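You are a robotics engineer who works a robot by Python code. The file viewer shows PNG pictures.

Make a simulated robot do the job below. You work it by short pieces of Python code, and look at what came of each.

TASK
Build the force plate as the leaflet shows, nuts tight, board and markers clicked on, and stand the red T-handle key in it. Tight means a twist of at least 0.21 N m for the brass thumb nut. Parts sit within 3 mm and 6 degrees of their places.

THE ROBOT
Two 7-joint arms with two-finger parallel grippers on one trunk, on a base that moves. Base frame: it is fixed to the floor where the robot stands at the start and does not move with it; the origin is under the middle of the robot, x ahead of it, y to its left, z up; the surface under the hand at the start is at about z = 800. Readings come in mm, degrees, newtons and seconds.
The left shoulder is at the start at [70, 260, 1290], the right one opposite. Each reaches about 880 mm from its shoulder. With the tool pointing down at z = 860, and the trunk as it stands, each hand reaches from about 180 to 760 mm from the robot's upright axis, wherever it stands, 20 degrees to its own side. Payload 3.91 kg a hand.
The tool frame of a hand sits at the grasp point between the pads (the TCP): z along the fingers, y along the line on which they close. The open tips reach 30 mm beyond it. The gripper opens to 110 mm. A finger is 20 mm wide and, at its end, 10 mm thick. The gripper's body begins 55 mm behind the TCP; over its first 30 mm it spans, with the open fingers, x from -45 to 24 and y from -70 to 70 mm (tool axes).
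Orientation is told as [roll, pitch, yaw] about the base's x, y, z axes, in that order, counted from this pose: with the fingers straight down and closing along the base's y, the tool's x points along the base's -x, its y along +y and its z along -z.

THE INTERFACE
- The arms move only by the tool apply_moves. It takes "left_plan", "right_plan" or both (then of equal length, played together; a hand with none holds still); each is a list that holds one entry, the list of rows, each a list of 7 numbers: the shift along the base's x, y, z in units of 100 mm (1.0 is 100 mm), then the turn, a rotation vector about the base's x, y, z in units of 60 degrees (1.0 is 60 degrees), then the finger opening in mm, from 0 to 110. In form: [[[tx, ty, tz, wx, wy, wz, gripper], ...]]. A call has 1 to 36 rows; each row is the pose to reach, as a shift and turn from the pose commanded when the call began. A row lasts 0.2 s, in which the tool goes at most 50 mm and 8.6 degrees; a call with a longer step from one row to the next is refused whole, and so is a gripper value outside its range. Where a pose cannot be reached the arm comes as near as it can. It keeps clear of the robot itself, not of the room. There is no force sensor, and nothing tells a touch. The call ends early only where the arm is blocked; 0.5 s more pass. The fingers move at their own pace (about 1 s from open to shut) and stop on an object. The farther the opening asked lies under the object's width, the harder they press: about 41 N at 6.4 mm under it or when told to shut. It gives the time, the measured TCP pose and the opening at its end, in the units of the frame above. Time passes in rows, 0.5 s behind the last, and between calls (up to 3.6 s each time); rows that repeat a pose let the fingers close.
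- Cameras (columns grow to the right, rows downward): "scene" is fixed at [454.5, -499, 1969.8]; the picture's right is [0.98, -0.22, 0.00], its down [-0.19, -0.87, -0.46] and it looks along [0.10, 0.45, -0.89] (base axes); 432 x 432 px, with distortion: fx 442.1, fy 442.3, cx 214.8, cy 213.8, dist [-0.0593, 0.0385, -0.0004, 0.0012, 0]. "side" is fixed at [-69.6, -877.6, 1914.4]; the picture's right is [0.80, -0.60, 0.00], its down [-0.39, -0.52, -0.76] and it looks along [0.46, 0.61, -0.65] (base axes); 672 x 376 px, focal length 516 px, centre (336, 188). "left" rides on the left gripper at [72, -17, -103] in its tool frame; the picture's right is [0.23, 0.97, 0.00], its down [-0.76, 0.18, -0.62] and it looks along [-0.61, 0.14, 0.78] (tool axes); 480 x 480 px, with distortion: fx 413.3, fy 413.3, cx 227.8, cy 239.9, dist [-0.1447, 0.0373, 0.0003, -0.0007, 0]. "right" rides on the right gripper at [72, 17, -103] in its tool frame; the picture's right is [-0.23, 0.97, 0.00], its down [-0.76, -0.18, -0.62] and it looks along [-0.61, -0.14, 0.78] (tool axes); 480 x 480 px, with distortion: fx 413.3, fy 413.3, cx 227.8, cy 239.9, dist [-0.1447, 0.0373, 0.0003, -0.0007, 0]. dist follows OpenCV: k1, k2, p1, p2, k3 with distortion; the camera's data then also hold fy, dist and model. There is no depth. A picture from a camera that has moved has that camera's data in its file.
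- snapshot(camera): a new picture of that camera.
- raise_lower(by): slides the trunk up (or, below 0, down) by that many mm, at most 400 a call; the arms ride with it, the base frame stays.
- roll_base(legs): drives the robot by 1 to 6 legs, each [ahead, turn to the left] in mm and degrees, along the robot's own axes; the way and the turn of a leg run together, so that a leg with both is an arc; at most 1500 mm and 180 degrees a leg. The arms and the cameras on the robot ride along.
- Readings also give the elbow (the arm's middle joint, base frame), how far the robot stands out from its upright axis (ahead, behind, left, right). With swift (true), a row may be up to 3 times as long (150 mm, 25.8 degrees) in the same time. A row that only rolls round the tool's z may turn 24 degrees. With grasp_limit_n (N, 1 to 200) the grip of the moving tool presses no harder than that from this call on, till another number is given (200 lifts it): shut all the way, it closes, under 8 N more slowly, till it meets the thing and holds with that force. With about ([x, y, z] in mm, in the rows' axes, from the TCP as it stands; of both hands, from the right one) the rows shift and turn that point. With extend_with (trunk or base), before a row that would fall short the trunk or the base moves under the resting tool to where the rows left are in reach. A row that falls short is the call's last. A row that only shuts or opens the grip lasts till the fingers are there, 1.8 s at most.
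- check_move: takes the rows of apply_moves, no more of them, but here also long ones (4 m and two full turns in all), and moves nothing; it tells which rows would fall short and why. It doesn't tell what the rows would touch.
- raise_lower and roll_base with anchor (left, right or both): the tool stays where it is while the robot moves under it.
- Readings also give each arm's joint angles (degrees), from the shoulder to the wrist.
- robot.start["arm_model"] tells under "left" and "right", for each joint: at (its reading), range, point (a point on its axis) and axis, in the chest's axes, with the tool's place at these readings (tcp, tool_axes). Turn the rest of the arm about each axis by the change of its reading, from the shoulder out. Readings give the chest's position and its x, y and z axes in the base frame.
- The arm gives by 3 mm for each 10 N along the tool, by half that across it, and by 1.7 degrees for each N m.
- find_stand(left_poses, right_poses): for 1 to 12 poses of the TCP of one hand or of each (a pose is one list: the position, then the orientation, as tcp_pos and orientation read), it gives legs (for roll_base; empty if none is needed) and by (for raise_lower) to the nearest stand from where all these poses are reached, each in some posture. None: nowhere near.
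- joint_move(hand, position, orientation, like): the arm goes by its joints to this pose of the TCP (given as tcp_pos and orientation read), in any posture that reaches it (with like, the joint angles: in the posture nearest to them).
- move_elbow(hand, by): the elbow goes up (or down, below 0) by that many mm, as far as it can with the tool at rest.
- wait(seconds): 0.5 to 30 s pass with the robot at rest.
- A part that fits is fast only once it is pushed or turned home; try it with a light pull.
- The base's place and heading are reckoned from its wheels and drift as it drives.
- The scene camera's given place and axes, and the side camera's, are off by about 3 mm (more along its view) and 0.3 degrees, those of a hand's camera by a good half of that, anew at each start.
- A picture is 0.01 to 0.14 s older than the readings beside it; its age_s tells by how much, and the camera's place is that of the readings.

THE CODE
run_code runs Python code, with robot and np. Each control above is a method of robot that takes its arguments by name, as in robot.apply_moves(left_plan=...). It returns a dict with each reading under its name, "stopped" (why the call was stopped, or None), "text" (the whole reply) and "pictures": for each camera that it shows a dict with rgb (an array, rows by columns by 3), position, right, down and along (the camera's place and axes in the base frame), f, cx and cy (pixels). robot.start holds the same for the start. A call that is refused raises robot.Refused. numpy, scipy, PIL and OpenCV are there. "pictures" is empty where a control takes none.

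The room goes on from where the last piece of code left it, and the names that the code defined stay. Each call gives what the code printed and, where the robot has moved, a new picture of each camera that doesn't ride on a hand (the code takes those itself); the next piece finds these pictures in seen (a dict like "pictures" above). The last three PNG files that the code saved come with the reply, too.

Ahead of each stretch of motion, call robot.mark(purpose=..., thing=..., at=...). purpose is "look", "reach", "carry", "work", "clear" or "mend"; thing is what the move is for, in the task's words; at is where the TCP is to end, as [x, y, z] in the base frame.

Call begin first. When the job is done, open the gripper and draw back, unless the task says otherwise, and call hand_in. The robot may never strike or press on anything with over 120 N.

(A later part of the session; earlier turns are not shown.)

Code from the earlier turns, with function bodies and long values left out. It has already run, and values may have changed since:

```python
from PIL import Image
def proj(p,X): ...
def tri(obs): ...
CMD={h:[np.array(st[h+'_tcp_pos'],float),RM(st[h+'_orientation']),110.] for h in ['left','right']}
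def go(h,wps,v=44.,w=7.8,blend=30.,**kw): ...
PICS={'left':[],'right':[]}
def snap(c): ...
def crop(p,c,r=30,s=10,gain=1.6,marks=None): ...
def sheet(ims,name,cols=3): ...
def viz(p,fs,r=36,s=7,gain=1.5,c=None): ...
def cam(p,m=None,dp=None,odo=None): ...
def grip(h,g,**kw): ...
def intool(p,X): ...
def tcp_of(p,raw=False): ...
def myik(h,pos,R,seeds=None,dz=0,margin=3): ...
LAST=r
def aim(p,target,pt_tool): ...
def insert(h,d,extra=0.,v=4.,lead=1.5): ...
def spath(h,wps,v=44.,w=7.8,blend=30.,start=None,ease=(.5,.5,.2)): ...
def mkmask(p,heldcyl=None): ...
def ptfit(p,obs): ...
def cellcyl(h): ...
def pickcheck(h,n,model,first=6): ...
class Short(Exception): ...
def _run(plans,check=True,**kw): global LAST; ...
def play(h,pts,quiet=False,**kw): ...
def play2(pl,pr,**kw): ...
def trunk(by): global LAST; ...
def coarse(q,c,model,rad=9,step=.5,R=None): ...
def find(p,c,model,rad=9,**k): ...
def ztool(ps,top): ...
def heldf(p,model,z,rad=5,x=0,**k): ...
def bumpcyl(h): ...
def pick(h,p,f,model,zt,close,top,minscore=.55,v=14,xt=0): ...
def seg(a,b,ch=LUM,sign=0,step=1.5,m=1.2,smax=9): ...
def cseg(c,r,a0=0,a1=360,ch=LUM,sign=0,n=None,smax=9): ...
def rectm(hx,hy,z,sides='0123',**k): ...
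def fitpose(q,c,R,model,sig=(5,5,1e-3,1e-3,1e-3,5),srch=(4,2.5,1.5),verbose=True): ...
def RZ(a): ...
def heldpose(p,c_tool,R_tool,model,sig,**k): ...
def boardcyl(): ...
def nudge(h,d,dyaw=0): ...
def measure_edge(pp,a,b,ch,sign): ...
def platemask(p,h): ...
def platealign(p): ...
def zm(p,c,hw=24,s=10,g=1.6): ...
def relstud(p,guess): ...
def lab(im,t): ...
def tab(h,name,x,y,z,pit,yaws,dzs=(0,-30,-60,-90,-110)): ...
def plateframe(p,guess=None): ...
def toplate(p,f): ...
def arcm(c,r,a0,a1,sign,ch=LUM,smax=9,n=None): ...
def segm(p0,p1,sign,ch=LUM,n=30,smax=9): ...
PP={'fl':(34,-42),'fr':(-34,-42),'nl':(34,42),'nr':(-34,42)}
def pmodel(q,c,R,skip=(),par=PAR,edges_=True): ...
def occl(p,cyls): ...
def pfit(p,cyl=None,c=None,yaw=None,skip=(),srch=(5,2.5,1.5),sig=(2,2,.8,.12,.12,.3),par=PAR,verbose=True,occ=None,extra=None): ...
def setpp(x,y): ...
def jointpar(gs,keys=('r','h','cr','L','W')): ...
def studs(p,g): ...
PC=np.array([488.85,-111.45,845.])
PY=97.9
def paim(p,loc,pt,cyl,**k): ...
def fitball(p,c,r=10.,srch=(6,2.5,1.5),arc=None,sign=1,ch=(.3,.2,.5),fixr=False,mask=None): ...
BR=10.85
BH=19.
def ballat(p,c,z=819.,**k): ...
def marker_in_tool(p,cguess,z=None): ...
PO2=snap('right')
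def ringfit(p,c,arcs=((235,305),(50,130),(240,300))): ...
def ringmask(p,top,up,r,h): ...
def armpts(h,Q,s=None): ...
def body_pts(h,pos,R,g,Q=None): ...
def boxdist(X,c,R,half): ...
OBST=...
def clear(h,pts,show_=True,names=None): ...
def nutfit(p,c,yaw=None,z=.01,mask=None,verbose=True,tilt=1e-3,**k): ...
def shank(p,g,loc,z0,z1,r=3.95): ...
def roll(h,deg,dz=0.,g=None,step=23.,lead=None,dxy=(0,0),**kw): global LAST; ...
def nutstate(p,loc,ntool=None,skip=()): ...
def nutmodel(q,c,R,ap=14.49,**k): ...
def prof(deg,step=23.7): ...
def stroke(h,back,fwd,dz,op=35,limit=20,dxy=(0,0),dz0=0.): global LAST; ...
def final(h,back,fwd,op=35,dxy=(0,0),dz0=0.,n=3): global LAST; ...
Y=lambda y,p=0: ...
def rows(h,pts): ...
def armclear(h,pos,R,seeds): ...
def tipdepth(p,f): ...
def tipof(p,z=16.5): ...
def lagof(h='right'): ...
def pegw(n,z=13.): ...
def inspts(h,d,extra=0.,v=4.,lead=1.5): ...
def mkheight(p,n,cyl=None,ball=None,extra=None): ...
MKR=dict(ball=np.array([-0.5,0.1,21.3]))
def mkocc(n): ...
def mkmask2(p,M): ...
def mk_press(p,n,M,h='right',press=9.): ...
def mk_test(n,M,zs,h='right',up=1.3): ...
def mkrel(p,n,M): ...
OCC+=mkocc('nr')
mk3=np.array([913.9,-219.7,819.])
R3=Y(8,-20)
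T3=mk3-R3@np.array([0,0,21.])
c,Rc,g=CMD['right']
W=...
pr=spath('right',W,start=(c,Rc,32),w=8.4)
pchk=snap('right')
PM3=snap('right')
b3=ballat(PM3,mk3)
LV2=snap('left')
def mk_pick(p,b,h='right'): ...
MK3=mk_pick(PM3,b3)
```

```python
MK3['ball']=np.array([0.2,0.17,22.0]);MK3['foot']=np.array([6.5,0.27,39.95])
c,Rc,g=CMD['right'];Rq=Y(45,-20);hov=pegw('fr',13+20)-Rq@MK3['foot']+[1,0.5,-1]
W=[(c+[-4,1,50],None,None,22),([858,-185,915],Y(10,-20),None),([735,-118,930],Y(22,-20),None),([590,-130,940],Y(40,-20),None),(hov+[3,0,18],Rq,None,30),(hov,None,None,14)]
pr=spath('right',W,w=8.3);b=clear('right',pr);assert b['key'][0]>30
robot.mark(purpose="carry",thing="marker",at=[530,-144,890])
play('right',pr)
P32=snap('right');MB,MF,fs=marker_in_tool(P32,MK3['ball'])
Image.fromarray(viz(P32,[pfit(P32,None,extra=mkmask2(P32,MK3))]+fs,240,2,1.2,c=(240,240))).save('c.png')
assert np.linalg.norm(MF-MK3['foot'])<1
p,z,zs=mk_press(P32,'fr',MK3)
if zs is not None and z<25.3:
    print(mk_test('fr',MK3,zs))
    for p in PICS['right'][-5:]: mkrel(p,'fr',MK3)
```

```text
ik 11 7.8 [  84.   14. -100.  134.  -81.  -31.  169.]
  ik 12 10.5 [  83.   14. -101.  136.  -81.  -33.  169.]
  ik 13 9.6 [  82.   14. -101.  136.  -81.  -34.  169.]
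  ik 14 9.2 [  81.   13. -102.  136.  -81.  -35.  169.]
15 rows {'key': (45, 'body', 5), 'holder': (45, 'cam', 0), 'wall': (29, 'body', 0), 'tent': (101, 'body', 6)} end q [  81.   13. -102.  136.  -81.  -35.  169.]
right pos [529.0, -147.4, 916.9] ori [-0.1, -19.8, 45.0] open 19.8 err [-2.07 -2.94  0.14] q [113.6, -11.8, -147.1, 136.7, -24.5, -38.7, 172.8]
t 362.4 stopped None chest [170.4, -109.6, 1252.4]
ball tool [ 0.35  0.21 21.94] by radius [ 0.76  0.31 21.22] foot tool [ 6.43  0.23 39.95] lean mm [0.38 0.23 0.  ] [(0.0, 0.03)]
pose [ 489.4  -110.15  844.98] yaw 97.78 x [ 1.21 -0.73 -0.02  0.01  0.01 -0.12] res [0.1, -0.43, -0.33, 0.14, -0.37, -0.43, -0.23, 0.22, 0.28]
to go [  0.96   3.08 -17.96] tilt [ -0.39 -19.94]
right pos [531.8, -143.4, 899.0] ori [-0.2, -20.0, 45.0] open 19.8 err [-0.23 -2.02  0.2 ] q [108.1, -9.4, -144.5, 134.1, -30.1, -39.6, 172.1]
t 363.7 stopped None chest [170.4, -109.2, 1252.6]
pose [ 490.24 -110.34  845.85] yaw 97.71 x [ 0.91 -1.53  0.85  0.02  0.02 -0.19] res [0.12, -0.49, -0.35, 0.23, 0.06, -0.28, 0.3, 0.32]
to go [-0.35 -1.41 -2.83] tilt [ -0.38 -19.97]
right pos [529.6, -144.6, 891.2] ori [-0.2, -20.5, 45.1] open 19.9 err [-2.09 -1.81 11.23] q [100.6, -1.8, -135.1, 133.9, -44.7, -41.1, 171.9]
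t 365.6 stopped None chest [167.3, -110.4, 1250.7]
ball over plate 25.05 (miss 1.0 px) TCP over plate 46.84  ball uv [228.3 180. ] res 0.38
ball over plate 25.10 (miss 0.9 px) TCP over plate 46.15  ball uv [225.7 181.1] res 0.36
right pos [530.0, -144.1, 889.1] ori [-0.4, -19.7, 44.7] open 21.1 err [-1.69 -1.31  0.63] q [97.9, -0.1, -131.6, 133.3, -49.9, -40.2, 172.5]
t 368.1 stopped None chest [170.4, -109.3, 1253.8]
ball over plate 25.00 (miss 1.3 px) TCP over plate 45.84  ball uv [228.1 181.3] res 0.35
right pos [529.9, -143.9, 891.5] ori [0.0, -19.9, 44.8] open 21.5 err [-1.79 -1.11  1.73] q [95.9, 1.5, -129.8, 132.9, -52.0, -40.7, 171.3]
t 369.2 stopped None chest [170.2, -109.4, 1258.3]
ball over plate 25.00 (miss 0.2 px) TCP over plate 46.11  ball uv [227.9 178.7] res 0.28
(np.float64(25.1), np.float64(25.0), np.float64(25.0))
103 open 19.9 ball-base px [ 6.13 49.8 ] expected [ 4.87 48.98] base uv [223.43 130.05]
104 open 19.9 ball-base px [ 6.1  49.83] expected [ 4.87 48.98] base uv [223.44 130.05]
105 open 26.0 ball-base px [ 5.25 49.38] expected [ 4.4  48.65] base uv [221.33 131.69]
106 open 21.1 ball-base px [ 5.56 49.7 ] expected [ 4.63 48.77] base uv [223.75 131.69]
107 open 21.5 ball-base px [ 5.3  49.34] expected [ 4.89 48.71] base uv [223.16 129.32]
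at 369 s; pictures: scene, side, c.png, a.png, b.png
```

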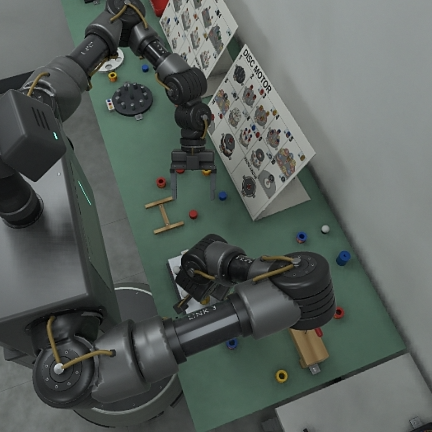

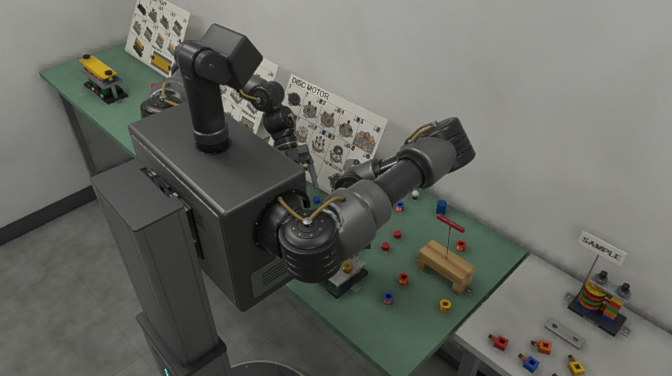

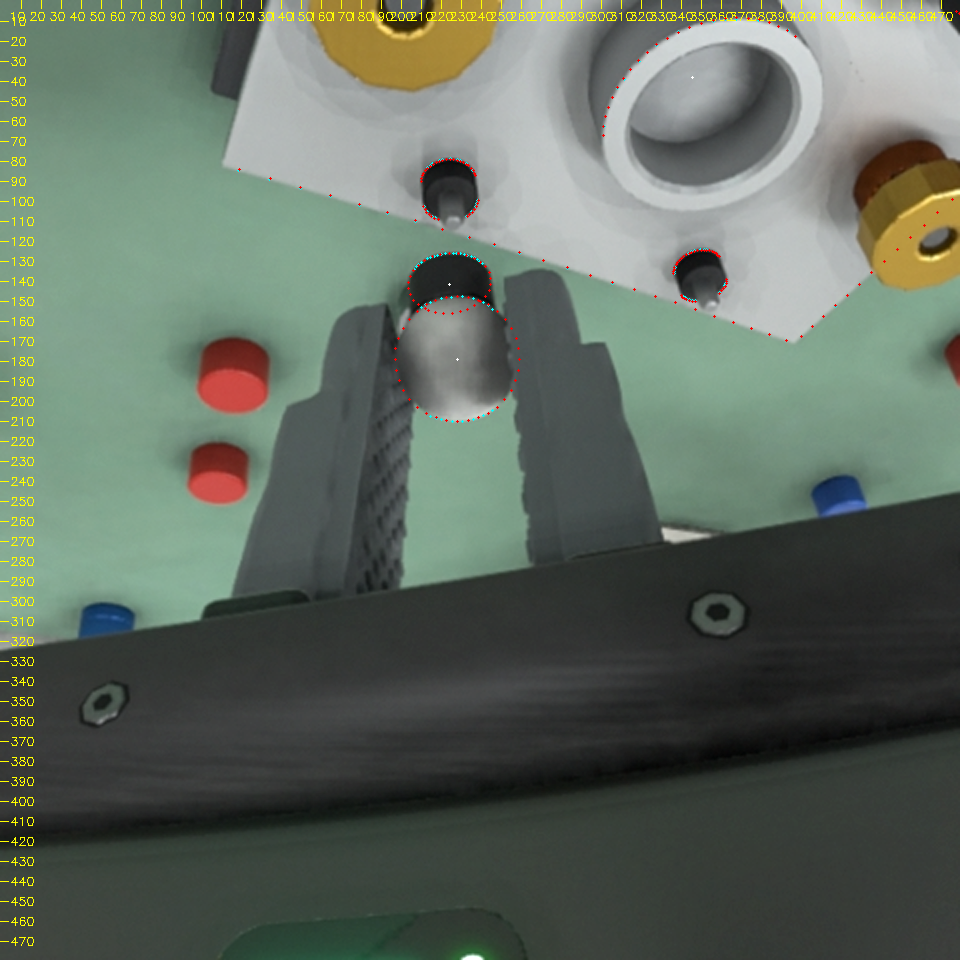

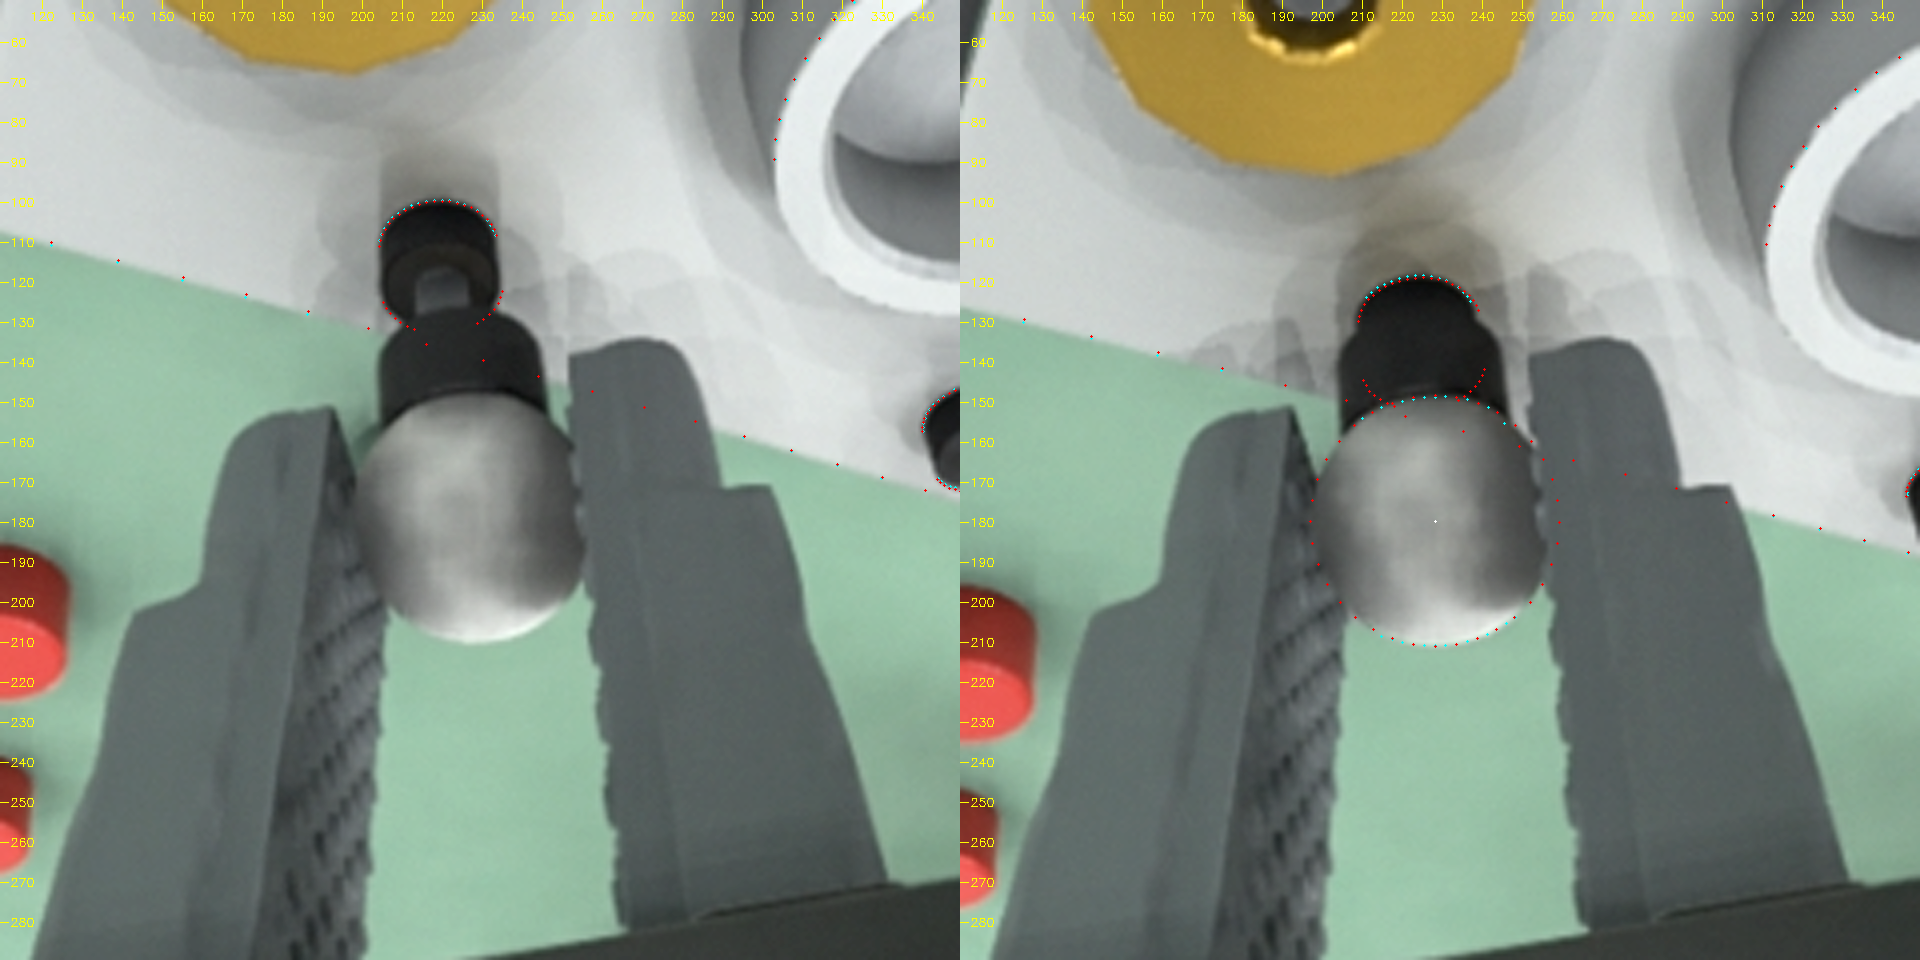

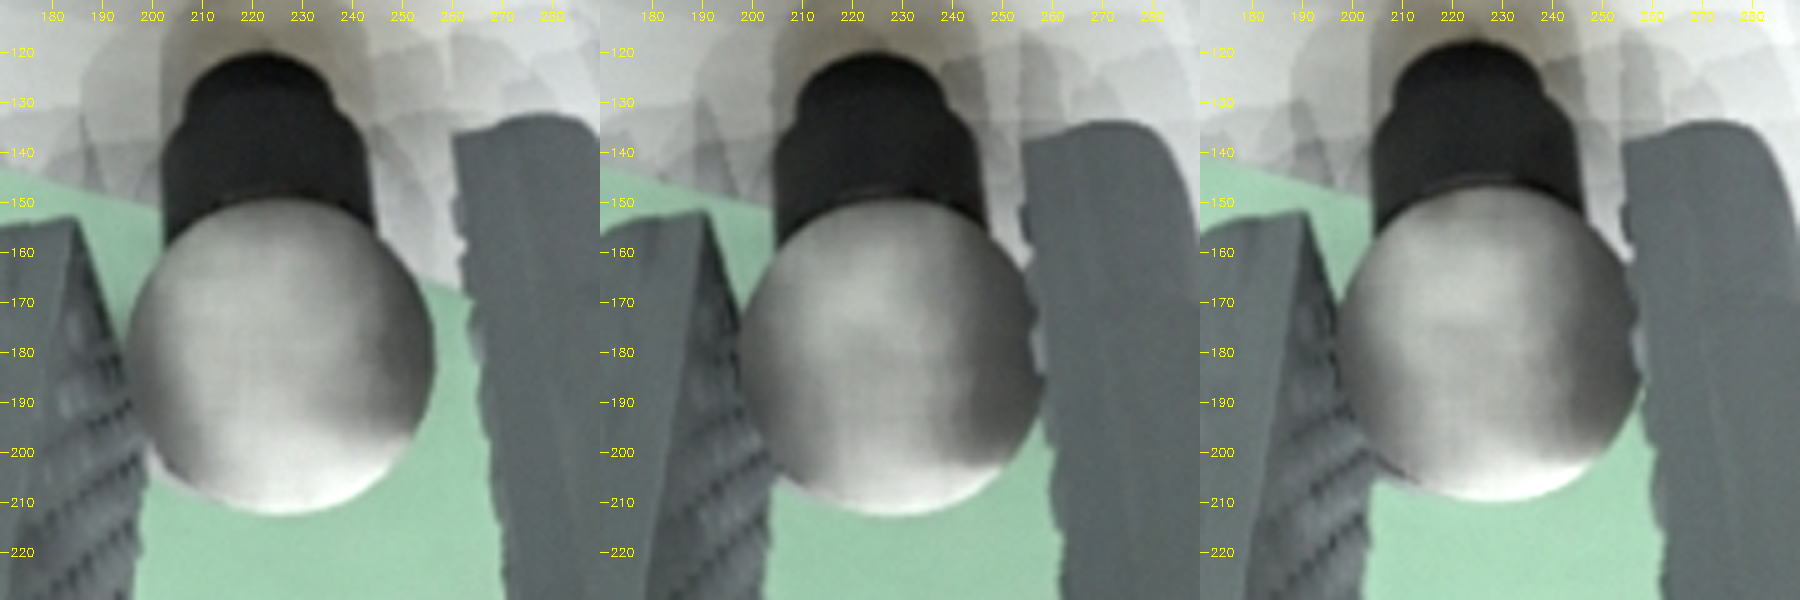

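```python
OCC+=mkocc('fr')
b=fitball(PO2,[884.3,-34.8,819],BR,arc=[(-60,70)],fixr=True);print(b['c'])
mk2=np.array([884.4,-34.3,819.])
for yaw in(8,20,32):
  for pit in(-20,-25,-30):
    R=Y(yaw,pit);pos=mk2-R@np.array([0,0,21.]);o=[]
    Q,er=myik('right',pos,R,seeds=[[80,-10,-110,25,-45,0,125]]);B=body_pts('right',pos,R,37,Q)
    print(yaw,pit,Q,er,{k:min((round(float(OBST[k](X).min()-r)),n) for n,X,r in B) for k in('tent','wall')})
```

```text
[883.08 -33.92 819.  ]
8 -20 [  80.  -20. -144.   26.  -40.   19.  157.] 9.5 {'tent': (34, 'body'), 'wall': (32, 'body')}
8 -25 [  77.  -20. -132.   22.  -46.    8.  146.] 0.6 {'tent': (34, 'body'), 'wall': (36, 'fing')}
8 -30 [  75.  -13. -111.   33.  -47.  -15.  135.] 0.0 {'tent': (34, 'body'), 'wall': (35, 'fing')}
20 -20 [  78.  -20. -144.   22.  -39.   23.  143.] 2.4 {'tent': (32, 'body'), 'wall': (18, 'body')}
20 -25 [  76.  -14. -114.   27.  -47.   -2.  123.] 0.0 {'tent': (33, 'body'), 'wall': (25, 'body')}
20 -30 [  77.   -8. -112.   40.  -43.  -12.  126.] 0.0 {'tent': (35, 'body'), 'wall': (30, 'fing')}
32 -20 [  76.  -20. -141.   15.  -39.   28.  126.] 0.0 {'tent': (33, 'body'), 'wall': (5, 'body')}
32 -25 [  77.  -11. -116.   31.  -43.    3.  114.] 0.0 {'tent': (36, 'body'), 'wall': (12, 'body')}
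32 -30 [  77.   -5. -114.   43.  -38.   -6.  116.] 0.0 {'tent': (39, 'body'), 'wall': (19, 'body')}
at 369 s; pictures: none, as the robot has not moved
```

```python
mk2=np.array([884.0,-34.3,819.]);R2=Y(14,-28);T2=mk2-R2@np.array([0,0,21.]);c,Rc,g=CMD['right']
W=[(c+[2,1,42],Y(48,-20),None,24),([660,-118,932],Y(40,-23),37),([820,-60,912],Y(17,-27),None),(T2+[-4,-1,54],R2,None,30),(T2+[0,0,34],None,None,16)]
pr=spath('right',W,start=(c,Rc,32),w=8.3);b=clear('right',pr);t=robot.check_move(right_plan=[rows('right',pr+[(T2,R2,37)])])['text'];print(t)
assert 'every row' in t and b['tent'][0]>25 and b['wall'][0]>25
robot.mark(purpose="clear",thing="marker",at=[532,-143,933])
grip('right',32,grasp_limit_n=200)
pchk=snap('right');mkrel(pchk,'fr',MK3)
robot.mark(purpose="reach",thing="marker",at=[875,-37,838])
play('right',pr)
PM2=snap('right');b2=ballat(PM2,mk2)
Image.fromarray(viz(PM2,b2,240,2,1.2,c=(240,240))).save('a.png')
```

```text
14 rows {'key': (68, 'body', 5), 'holder': (114, 'body', 5), 'wall': (33, 'fing', 13), 'tent': (34, 'body', 13)} end q [  88.  -15. -140.   47.  -37.    4.  158.]
every row is in reach
right pos [530.0, -143.7, 891.5] ori [-0.1, -19.8, 44.8] open 32.3 err [-1.69 -0.91  1.73] q [95.9, 1.5, -129.8, 132.8, -52.0, -40.6, 171.3]
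t 370.0 stopped None chest [170.1, -109.3, 1258.3]
108 open 32.3 ball-base px [ 5.14 49.39] expected [ 4.84 48.77] base uv [222.9  129.01]
right pos [876.1, -37.5, 871.5] ori [-0.1, -27.9, 13.8] open 37.2 err [ 1.67 -0.81 -0.04] q [82.0, -10.5, -117.2, 41.1, -48.1, -7.5, 138.6]
t 373.3 stopped None chest [171.2, -108.3, 1259.0]
ball [884.73 -35.48 819.  ] r 10.92 res 0.07 tool [16.94  0.76 51.43]
at 373 s; pictures: scene, side, a.png
```

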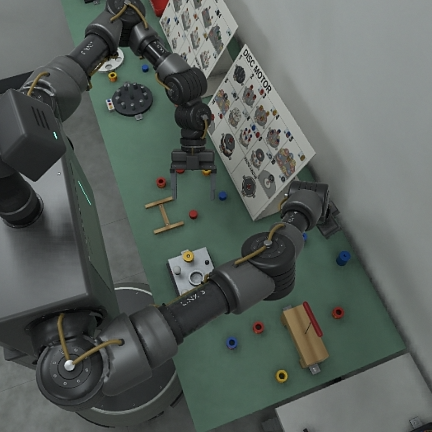

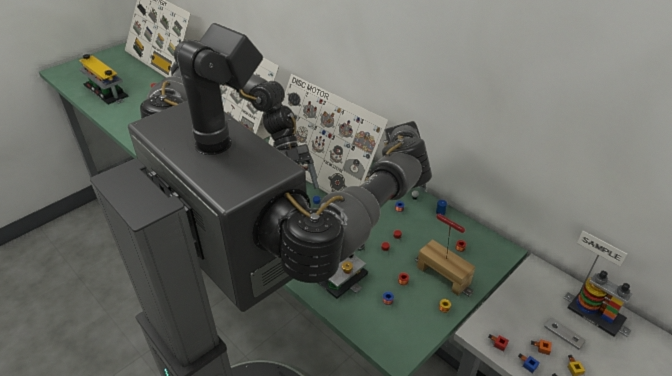

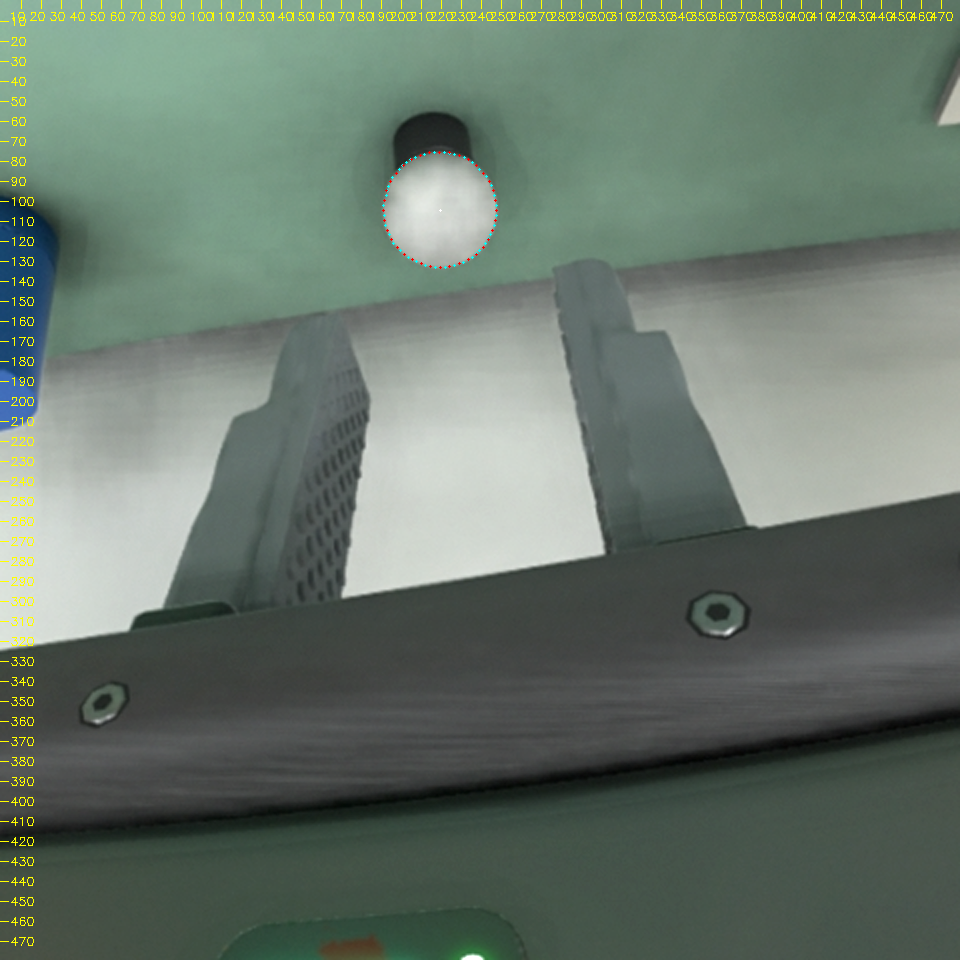

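```python
MK2=mk_pick(PM2,b2);print(MK2)
```

```text
to go [ -0.89   0.21 -25.82] tilt [ -0.45 -27.75]
right pos [873.2, -36.5, 844.7] ori [-0.1, -27.9, 13.9] open 37.2 err [-0.34 -0.02 -1.02] q [78.7, -12.0, -118.0, 36.7, -46.1, -7.3, 136.6]
t 374.5 stopped None chest [171.1, -108.4, 1259.0]
ball [885.56 -35.19 819.  ] r 10.97 res 0.23 tool [ 2.8  -1.36 30.9 ]
to go [  2.45  -0.95 -10.05] tilt [ -0.32 -27.88]
right pos [875.1, -36.6, 837.0] ori [-0.1, -27.9, 13.9] open 37.2 err [-0.28  0.59  1.33] q [77.1, -13.1, -118.7, 32.8, -45.0, -5.9, 134.9]
t 375.4 stopped None chest [171.1, -108.4, 1259.0]
ball [884.42 -35.53 819.  ] r 10.81 res 0.31 tool [ 1.22  0.68 19.15]
right pos [875.3, -36.5, 836.9] ori [-0.1, -27.9, 13.9] open 20.3 err [-0.08  0.69  1.23] q [77.0, -13.2, -118.8, 32.5, -45.0, -5.8, 134.9]
t 375.9 stopped None chest [171.0, -108.4, 1259.0]
ball tool [ 1.11  0.06 19.1 ] by radius [ 1.77  0.21 17.93] foot tool [ 9.81  0.12 35.99] lean mm [ 0.22 -0.02  0.  ] [(-0.0, 0.08)]
{'ball': array([ 1.11,  0.06, 19.1 ]), 'foot': array([ 9.81,  0.12, 35.99]), 'up': array([-0.47, -0.01, -0.88])}
at 376 s; pictures: scene, side, a.png
```

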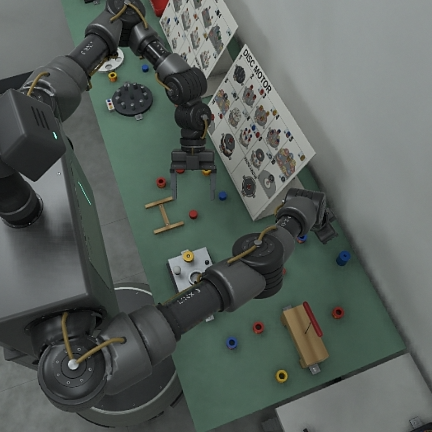

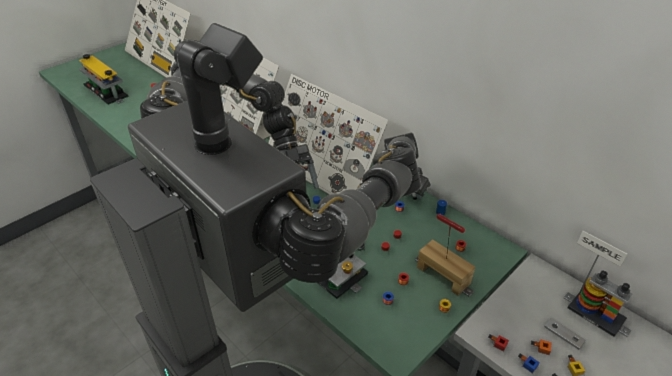

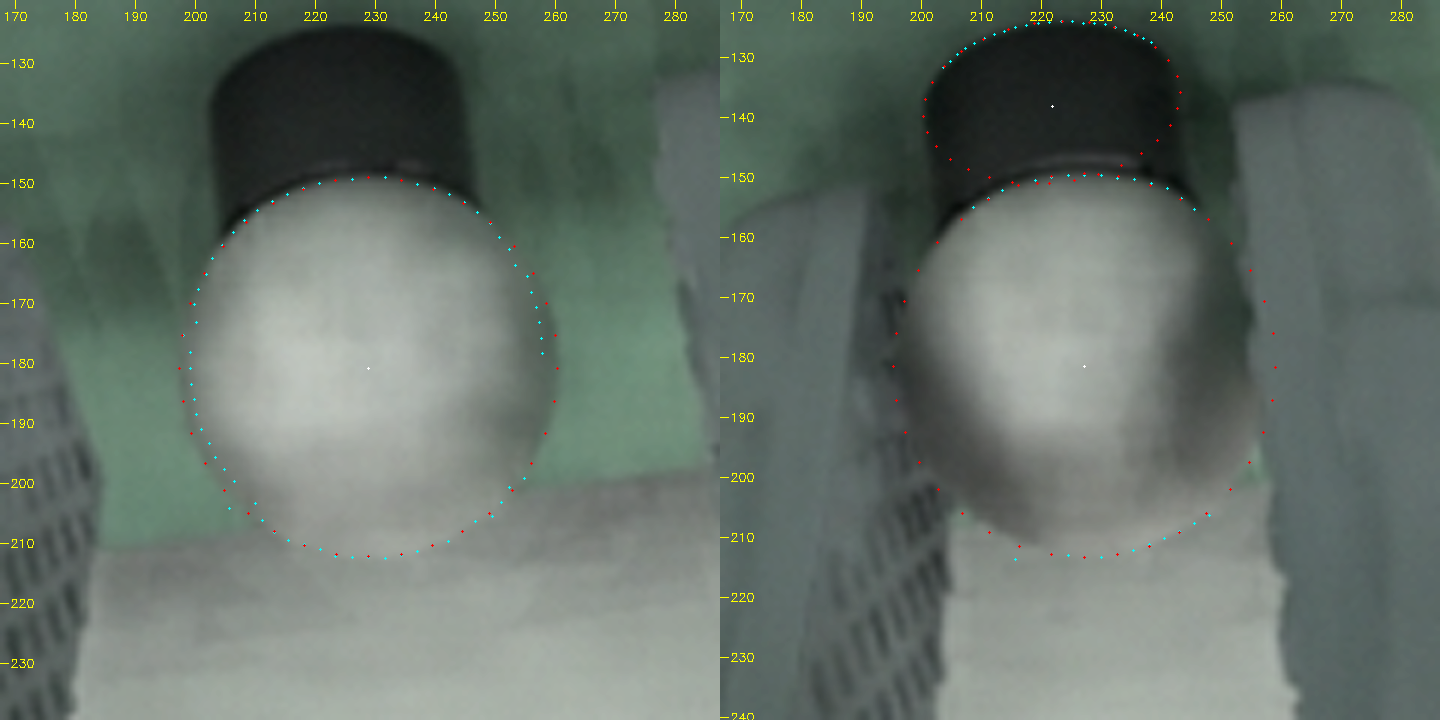

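```python
MK2['foot']=MK2['ball']-BH*MK2['up']+[-0.1,0.05,0]
c,Rc,g=CMD['right'];Rq=Y(128,-27.9);hov=pegw('fl',13+20)-Rq@MK2['foot']+[1,0.5,-1]
W=[(c+[-5,-1,50],None,None,22),([815,-65,915],Y(20,-28),None),([680,-95,935],Y(70,-28),None),(hov+[14,-2,24],Y(122,-28),None,30),(hov,Rq,None,14)]
pr=spath('right',W,w=8.3);b=clear('right',pr);assert b['key'][0]>30 and b['tent'][0]>22
robot.mark(purpose="carry",thing="marker",at=[532,-80,887])
play('right',pr)
P33=snap('right');MB,MF,fs=marker_in_tool(P33,MK2['ball']);em=mkmask2(P33,MK2);d,g=paim(P33,[*PP['fl'],13],MK2['foot'],None,extra=em)
LV3=snap('left')
Image.fromarray(viz(P33,[g]+fs,240,2,1.2,c=(240,240))).save('a.png')
Image.fromarray(crop(LV3,(230,150),80,6,1.4)).save('b.png')
```

```text
20 rows {'key': (64, 'body', 9), 'holder': (115, 'cam', 9), 'wall': (34, 'fing', 0), 'tent': (34, 'body', 0)} end q [  93.   12. -120.  114.  -36.    3.   65.]
right pos [532.1, -78.6, 913.6] ori [-0.2, -27.8, 128.0] open 19.8 err [ 0.1  -0.99  0.25] q [93.8, 11.5, -120.9, 114.5, -35.3, 2.7, 65.6]
t 380.3 stopped None chest [169.9, -110.1, 1258.8]
ball tool [ 1.39  0.19 18.95] by radius [ 2.11  0.35 17.68] foot tool [ 9.85  0.13 35.97] lean mm [-0.12  0.45  0.  ] [(0.01, 0.06)]
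pose [ 488.87 -111.02  846.22] yaw 97.54 x [ 0.42 -0.08  1.22  0.01  0.02 -0.36] res [0.0, -0.19, -0.39, -0.05, -0.14, -0.2, -0.03]
to go [ -1.25   0.89 -20.05] tilt [ -0.44 -27.72]
at 380 s; pictures: scene, side, a.png, b.png
```

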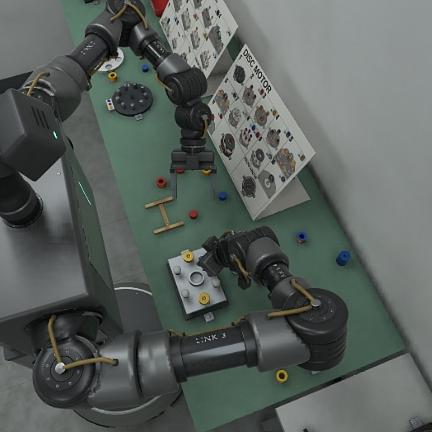

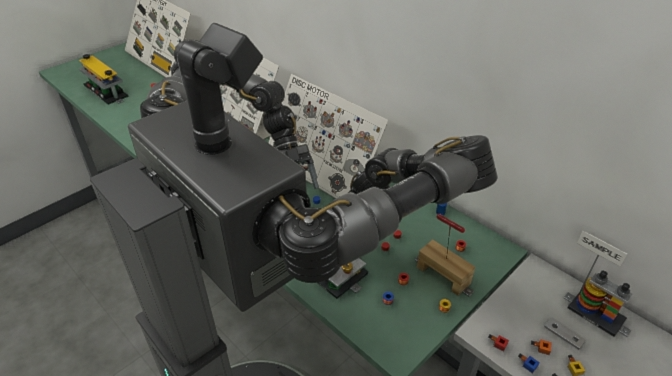

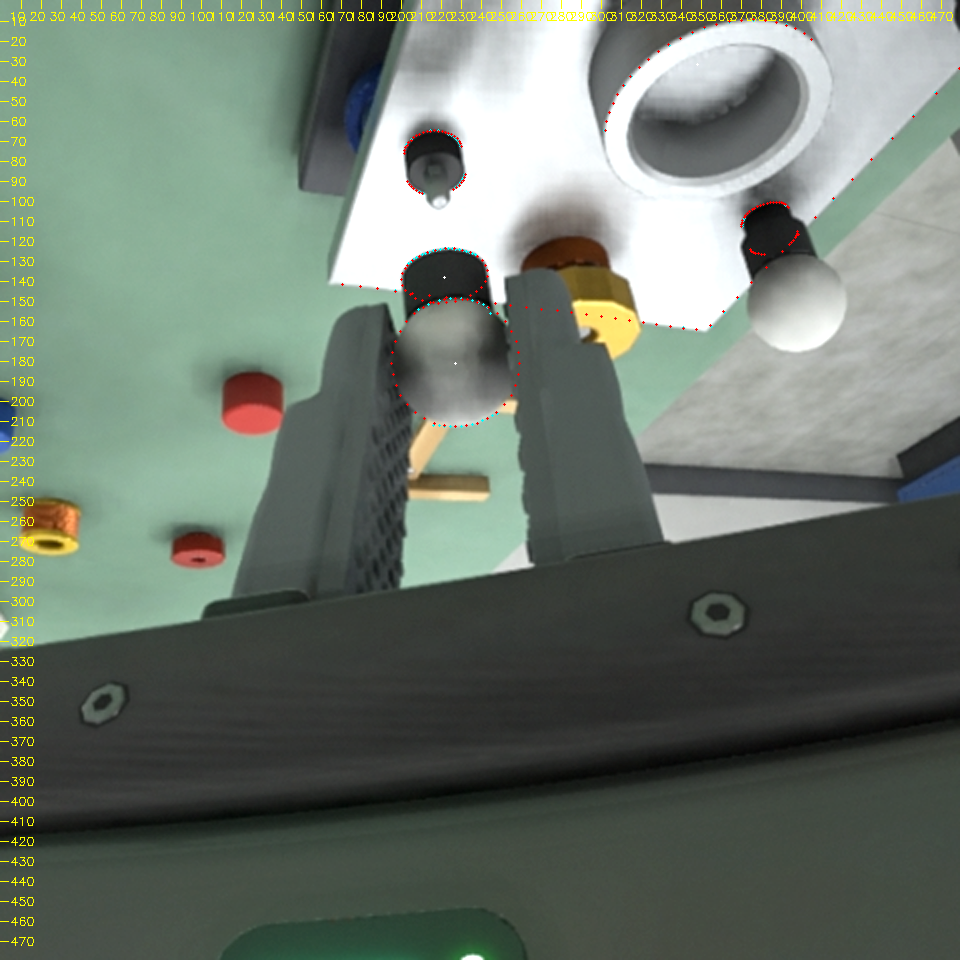

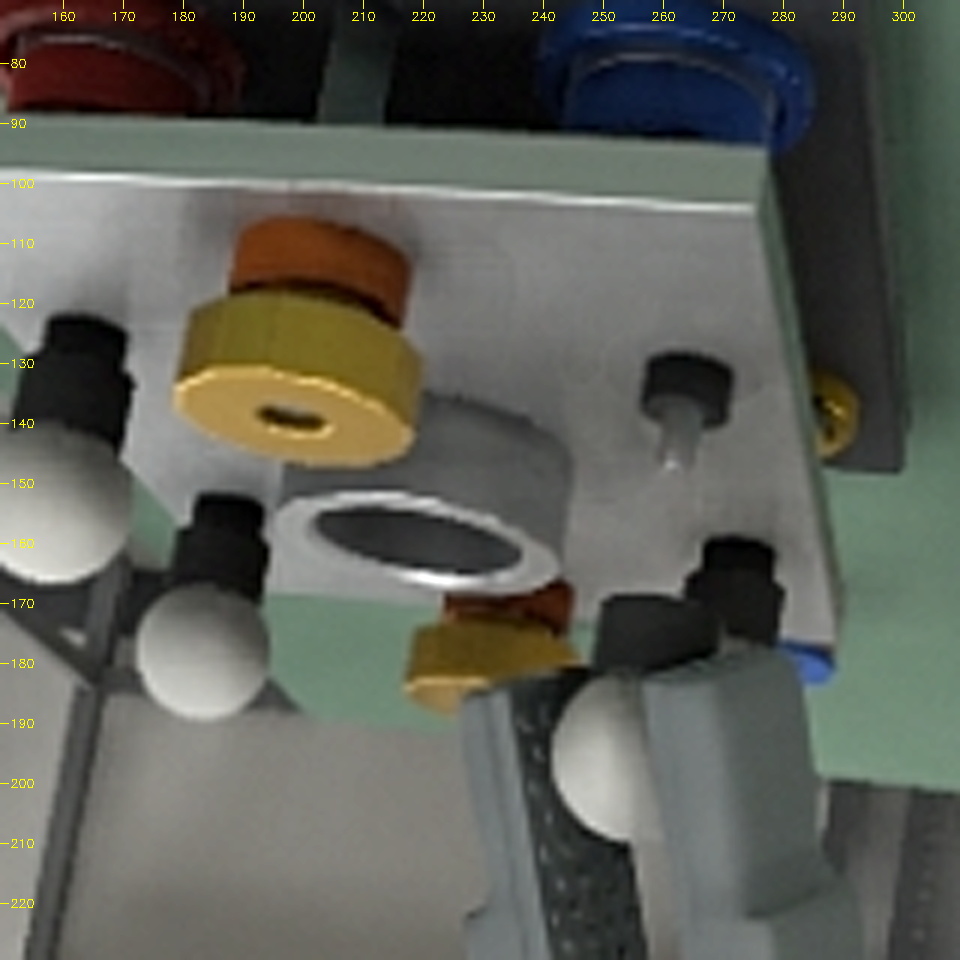

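```python
def leftfit(p,extra=None,occ=None):
    q=cam(p);q['mask']=mkmask(p)|occl(p,OCC if occ is None else occ)
    if extra is not None: q['mask']|=extra
    c=PC;R=RZ(PY)
    for sr in((5,2.5,1.5),(1.5,1.5)):
        M=pmodel(q,c,R,edges_=False)
        M+=[segm((80,-52,-.3),(80,52,-.3),1,n=24,smax=2.5),segm((-75,-55,-8),(70,-55,-8),0,n=24,smax=2.5)][:1]
        f=fitpose(q,c,R,M,sig=(2,2,1.5,.15,.15,.3),srch=sr,verbose=False);c,R=f['c'],f['R']
    f['p']=p;f['q']=q;print('left view plate',f['c'],round(f['yaw'],2),f['res']);return f
OCC0=[o for o in OCC if not(np.hypot(o[0]-pegw('fr')[0],o[1]-pegw('fr')[1])<1)]
gl=leftfit(LV2,occ=OCC0);QL=toplate(LV2,gl)
for n in('nl','nr'):
    b=fitball(QL,[*PP[n],25],BR,arc=[(20,160)],srch=(3,1.5),fixr=True);print(n,np.round(b['uv']-proj(QL,[*PP[n],24.9]),2))
QL3=dict(QL,rgb=LV3['rgb'])
b=fitball(QL3,[*PP['nr'],25],BR,arc=[(20,160)],srch=(3,1.5),fixr=True);print('nr again',np.round(b['uv']-proj(QL,[*PP['nr'],24.9]),2))
QR=toplate(P33,g);br=fs[0];X0=g['R'].T@(br['c']-g['c']);print('right only',X0)
bl=fitball(QL3,X0,BR,arc=[(100,250)],srch=(3,1.5,1.5),fixr=True)
X,res=tri([(QR,br['uv']),(QL3,bl['uv'])]);print(X,res,'in tool',intool(P33,g['c']+g['R']@X))
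sheet([viz(LV2,gl,80,6,1.4,c=(220,140)),viz(LV3,bl,80,6,1.4,c=(230,170))],'a.png',2)
```

```text
left view plate [ 487.63 -111.61  846.77] 97.95 [-0.18, -0.13, -0.1, -0.04, -0.27, -0.41, -0.09, 0.04, -0.4, 0.39]
nl [0.16 0.41]
nr [0.02 0.02]
nr again [0.15 0.12]
right only [ 32.68 -43.32  52.01]
[ 33.3  -42.92  51.67] [array([0.4, 0.3]), array([ 0.2, -0.1])] in tool [ 0.89  0.22 19.58]
at 380 s; pictures: a.png
```

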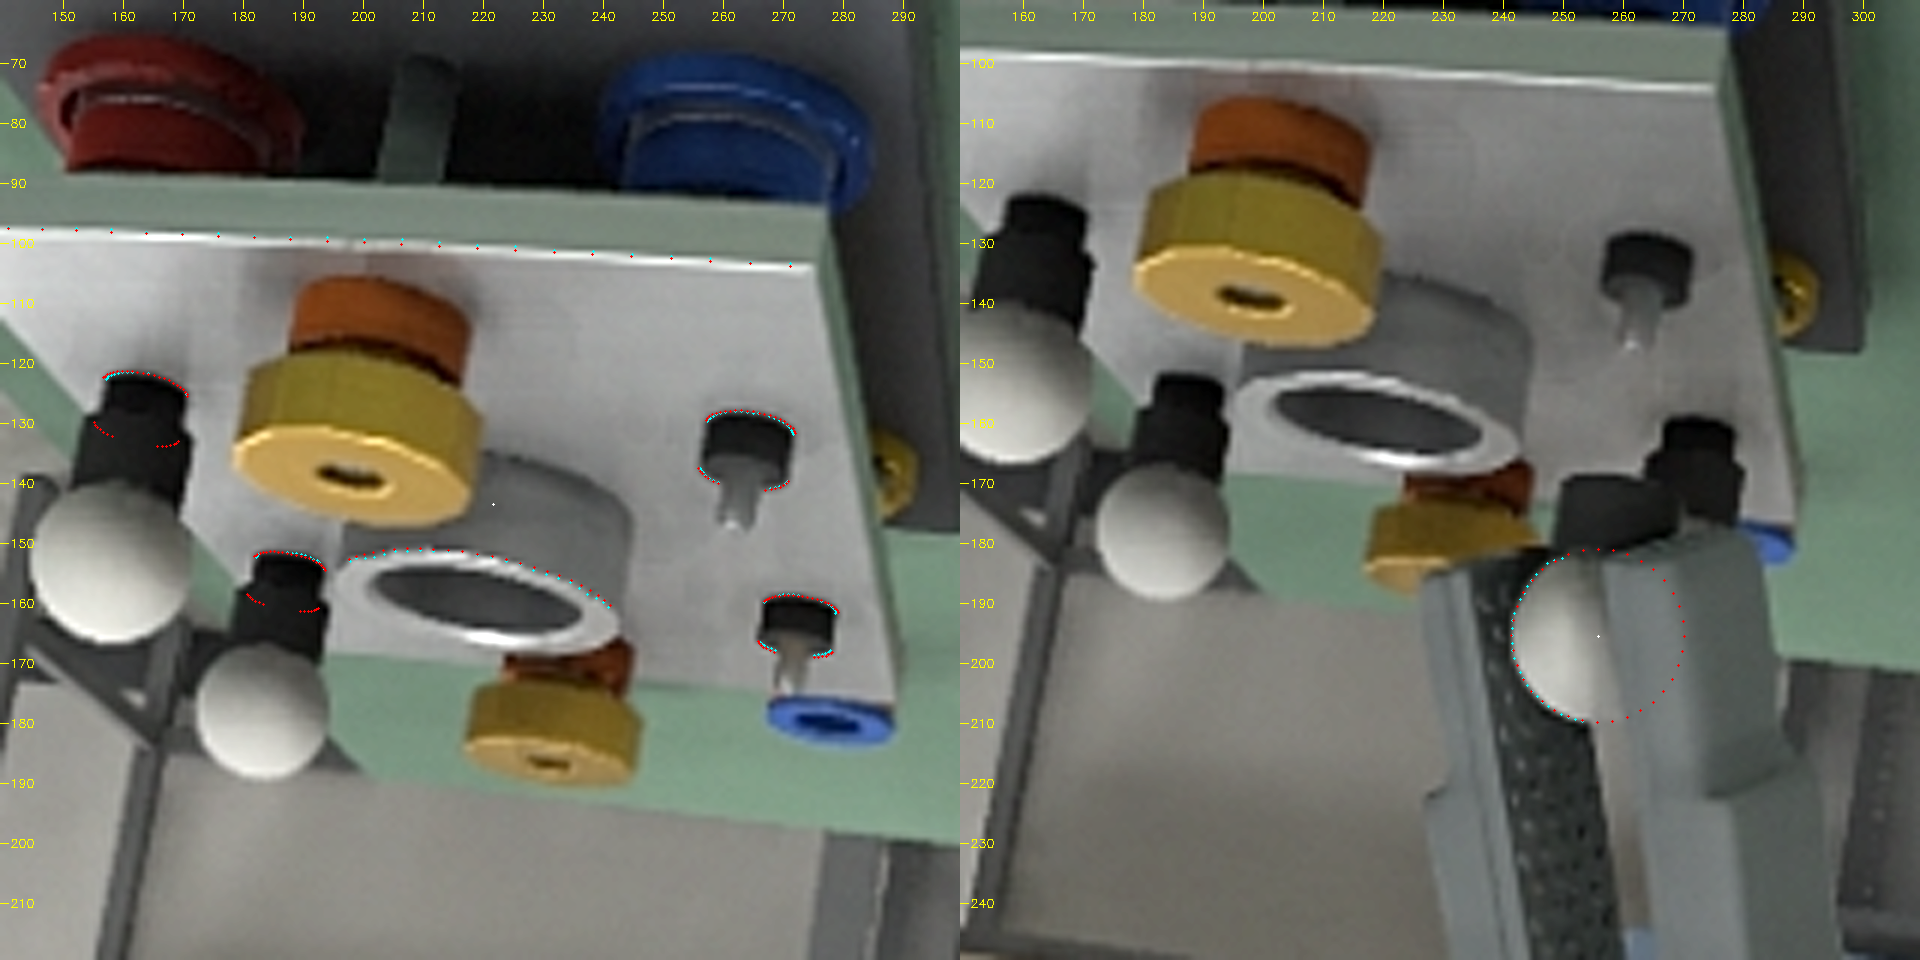

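```python
MK2['ball']=np.array([0.95,0.2,19.5]);MK2['foot']=np.array([9.5,0.14,36.5])
p,z,zs=mk_press(P33,'fl',MK2,press=8.5)
if zs is not None and z<25.4:
    print(mk_test('fl',MK2,zs))
    for p in PICS['right'][-5:]: mkrel(p,'fl',MK2)
```

```text
to go [ -0.95   0.34 -17.2 ] tilt [ -0.44 -27.72]
right pos [530.2, -79.2, 896.3] ori [-0.2, -27.8, 128.0] open 19.8 err [-0.85 -1.93  0.15] q [92.3, 10.9, -122.7, 113.2, -33.8, 1.6, 64.3]
t 381.5 stopped None chest [169.8, -109.9, 1258.4]
pose [ 488.02 -110.92  846.1 ] yaw 97.53 x [ 0.64  0.75  1.1  -0.01  0.01 -0.37] res [0.09, -0.2, -0.65, 0.03, -0.2, -0.04, -0.02]
to go [ 0.61  0.28 -2.74] tilt [ -0.51 -27.73]
right pos [530.4, -78.2, 886.7] ori [-0.1, -28.0, 127.9] open 19.8 err [-1.26 -1.21  8.79] q [90.8, 10.7, -123.0, 111.7, -33.4, 1.5, 63.0]
t 383.0 stopped None chest [169.5, -110.1, 1259.8]
ball over plate 24.85 (miss 0.1 px) TCP over plate 42.44  ball uv [227.5 181.2] res 0.06
ball over plate 24.85 (miss 0.8 px) TCP over plate 42.53  ball uv [227.2 178.7] res 0.05
right pos [531.0, -76.5, 888.1] ori [-0.2, -27.9, 127.8] open 21.1 err [-0.66  0.49  2.19] q [90.8, 10.5, -122.7, 111.9, -33.8, 1.2, 63.3]
t 385.7 stopped None chest [170.4, -109.0, 1258.1]
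ball over plate 24.85 (miss 0.9 px) TCP over plate 42.45  ball uv [226.4 178.9] res 0.08
right pos [530.0, -77.1, 887.0] ori [0.1, -27.9, 127.8] open 21.2 err [-1.66 -0.11 -0.21] q [90.9, 10.4, -122.6, 111.9, -34.1, 1.5, 63.6]
t 386.8 stopped None chest [170.6, -109.0, 1258.0]
ball over plate 24.85 (miss 0.9 px) TCP over plate 43.21  ball uv [226.4 177.4] res 0.09
(np.float64(24.85), np.float64(24.85), np.float64(24.85))
115 open 19.8 ball-base px [ 7.13 56.5 ] expected [ 6.84 56.33] base uv [220.55 124.75]
116 open 19.8 ball-base px [ 7.14 56.5 ] expected [ 6.84 56.33] base uv [220.53 124.76]
117 open 25.9 ball-base px [ 6.66 56.96] expected [ 6.98 56.51] base uv [220.87 121.86]
118 open 21.1 ball-base px [ 6.55 56.82] expected [ 6.93 56.44] base uv [220.14 122.18]
119 open 21.2 ball-base px [ 6.93 56.34] expected [ 7.15 56.  ] base uv [219.93 121.05]
at 387 s; pictures: scene, side, a.png, b.png
```

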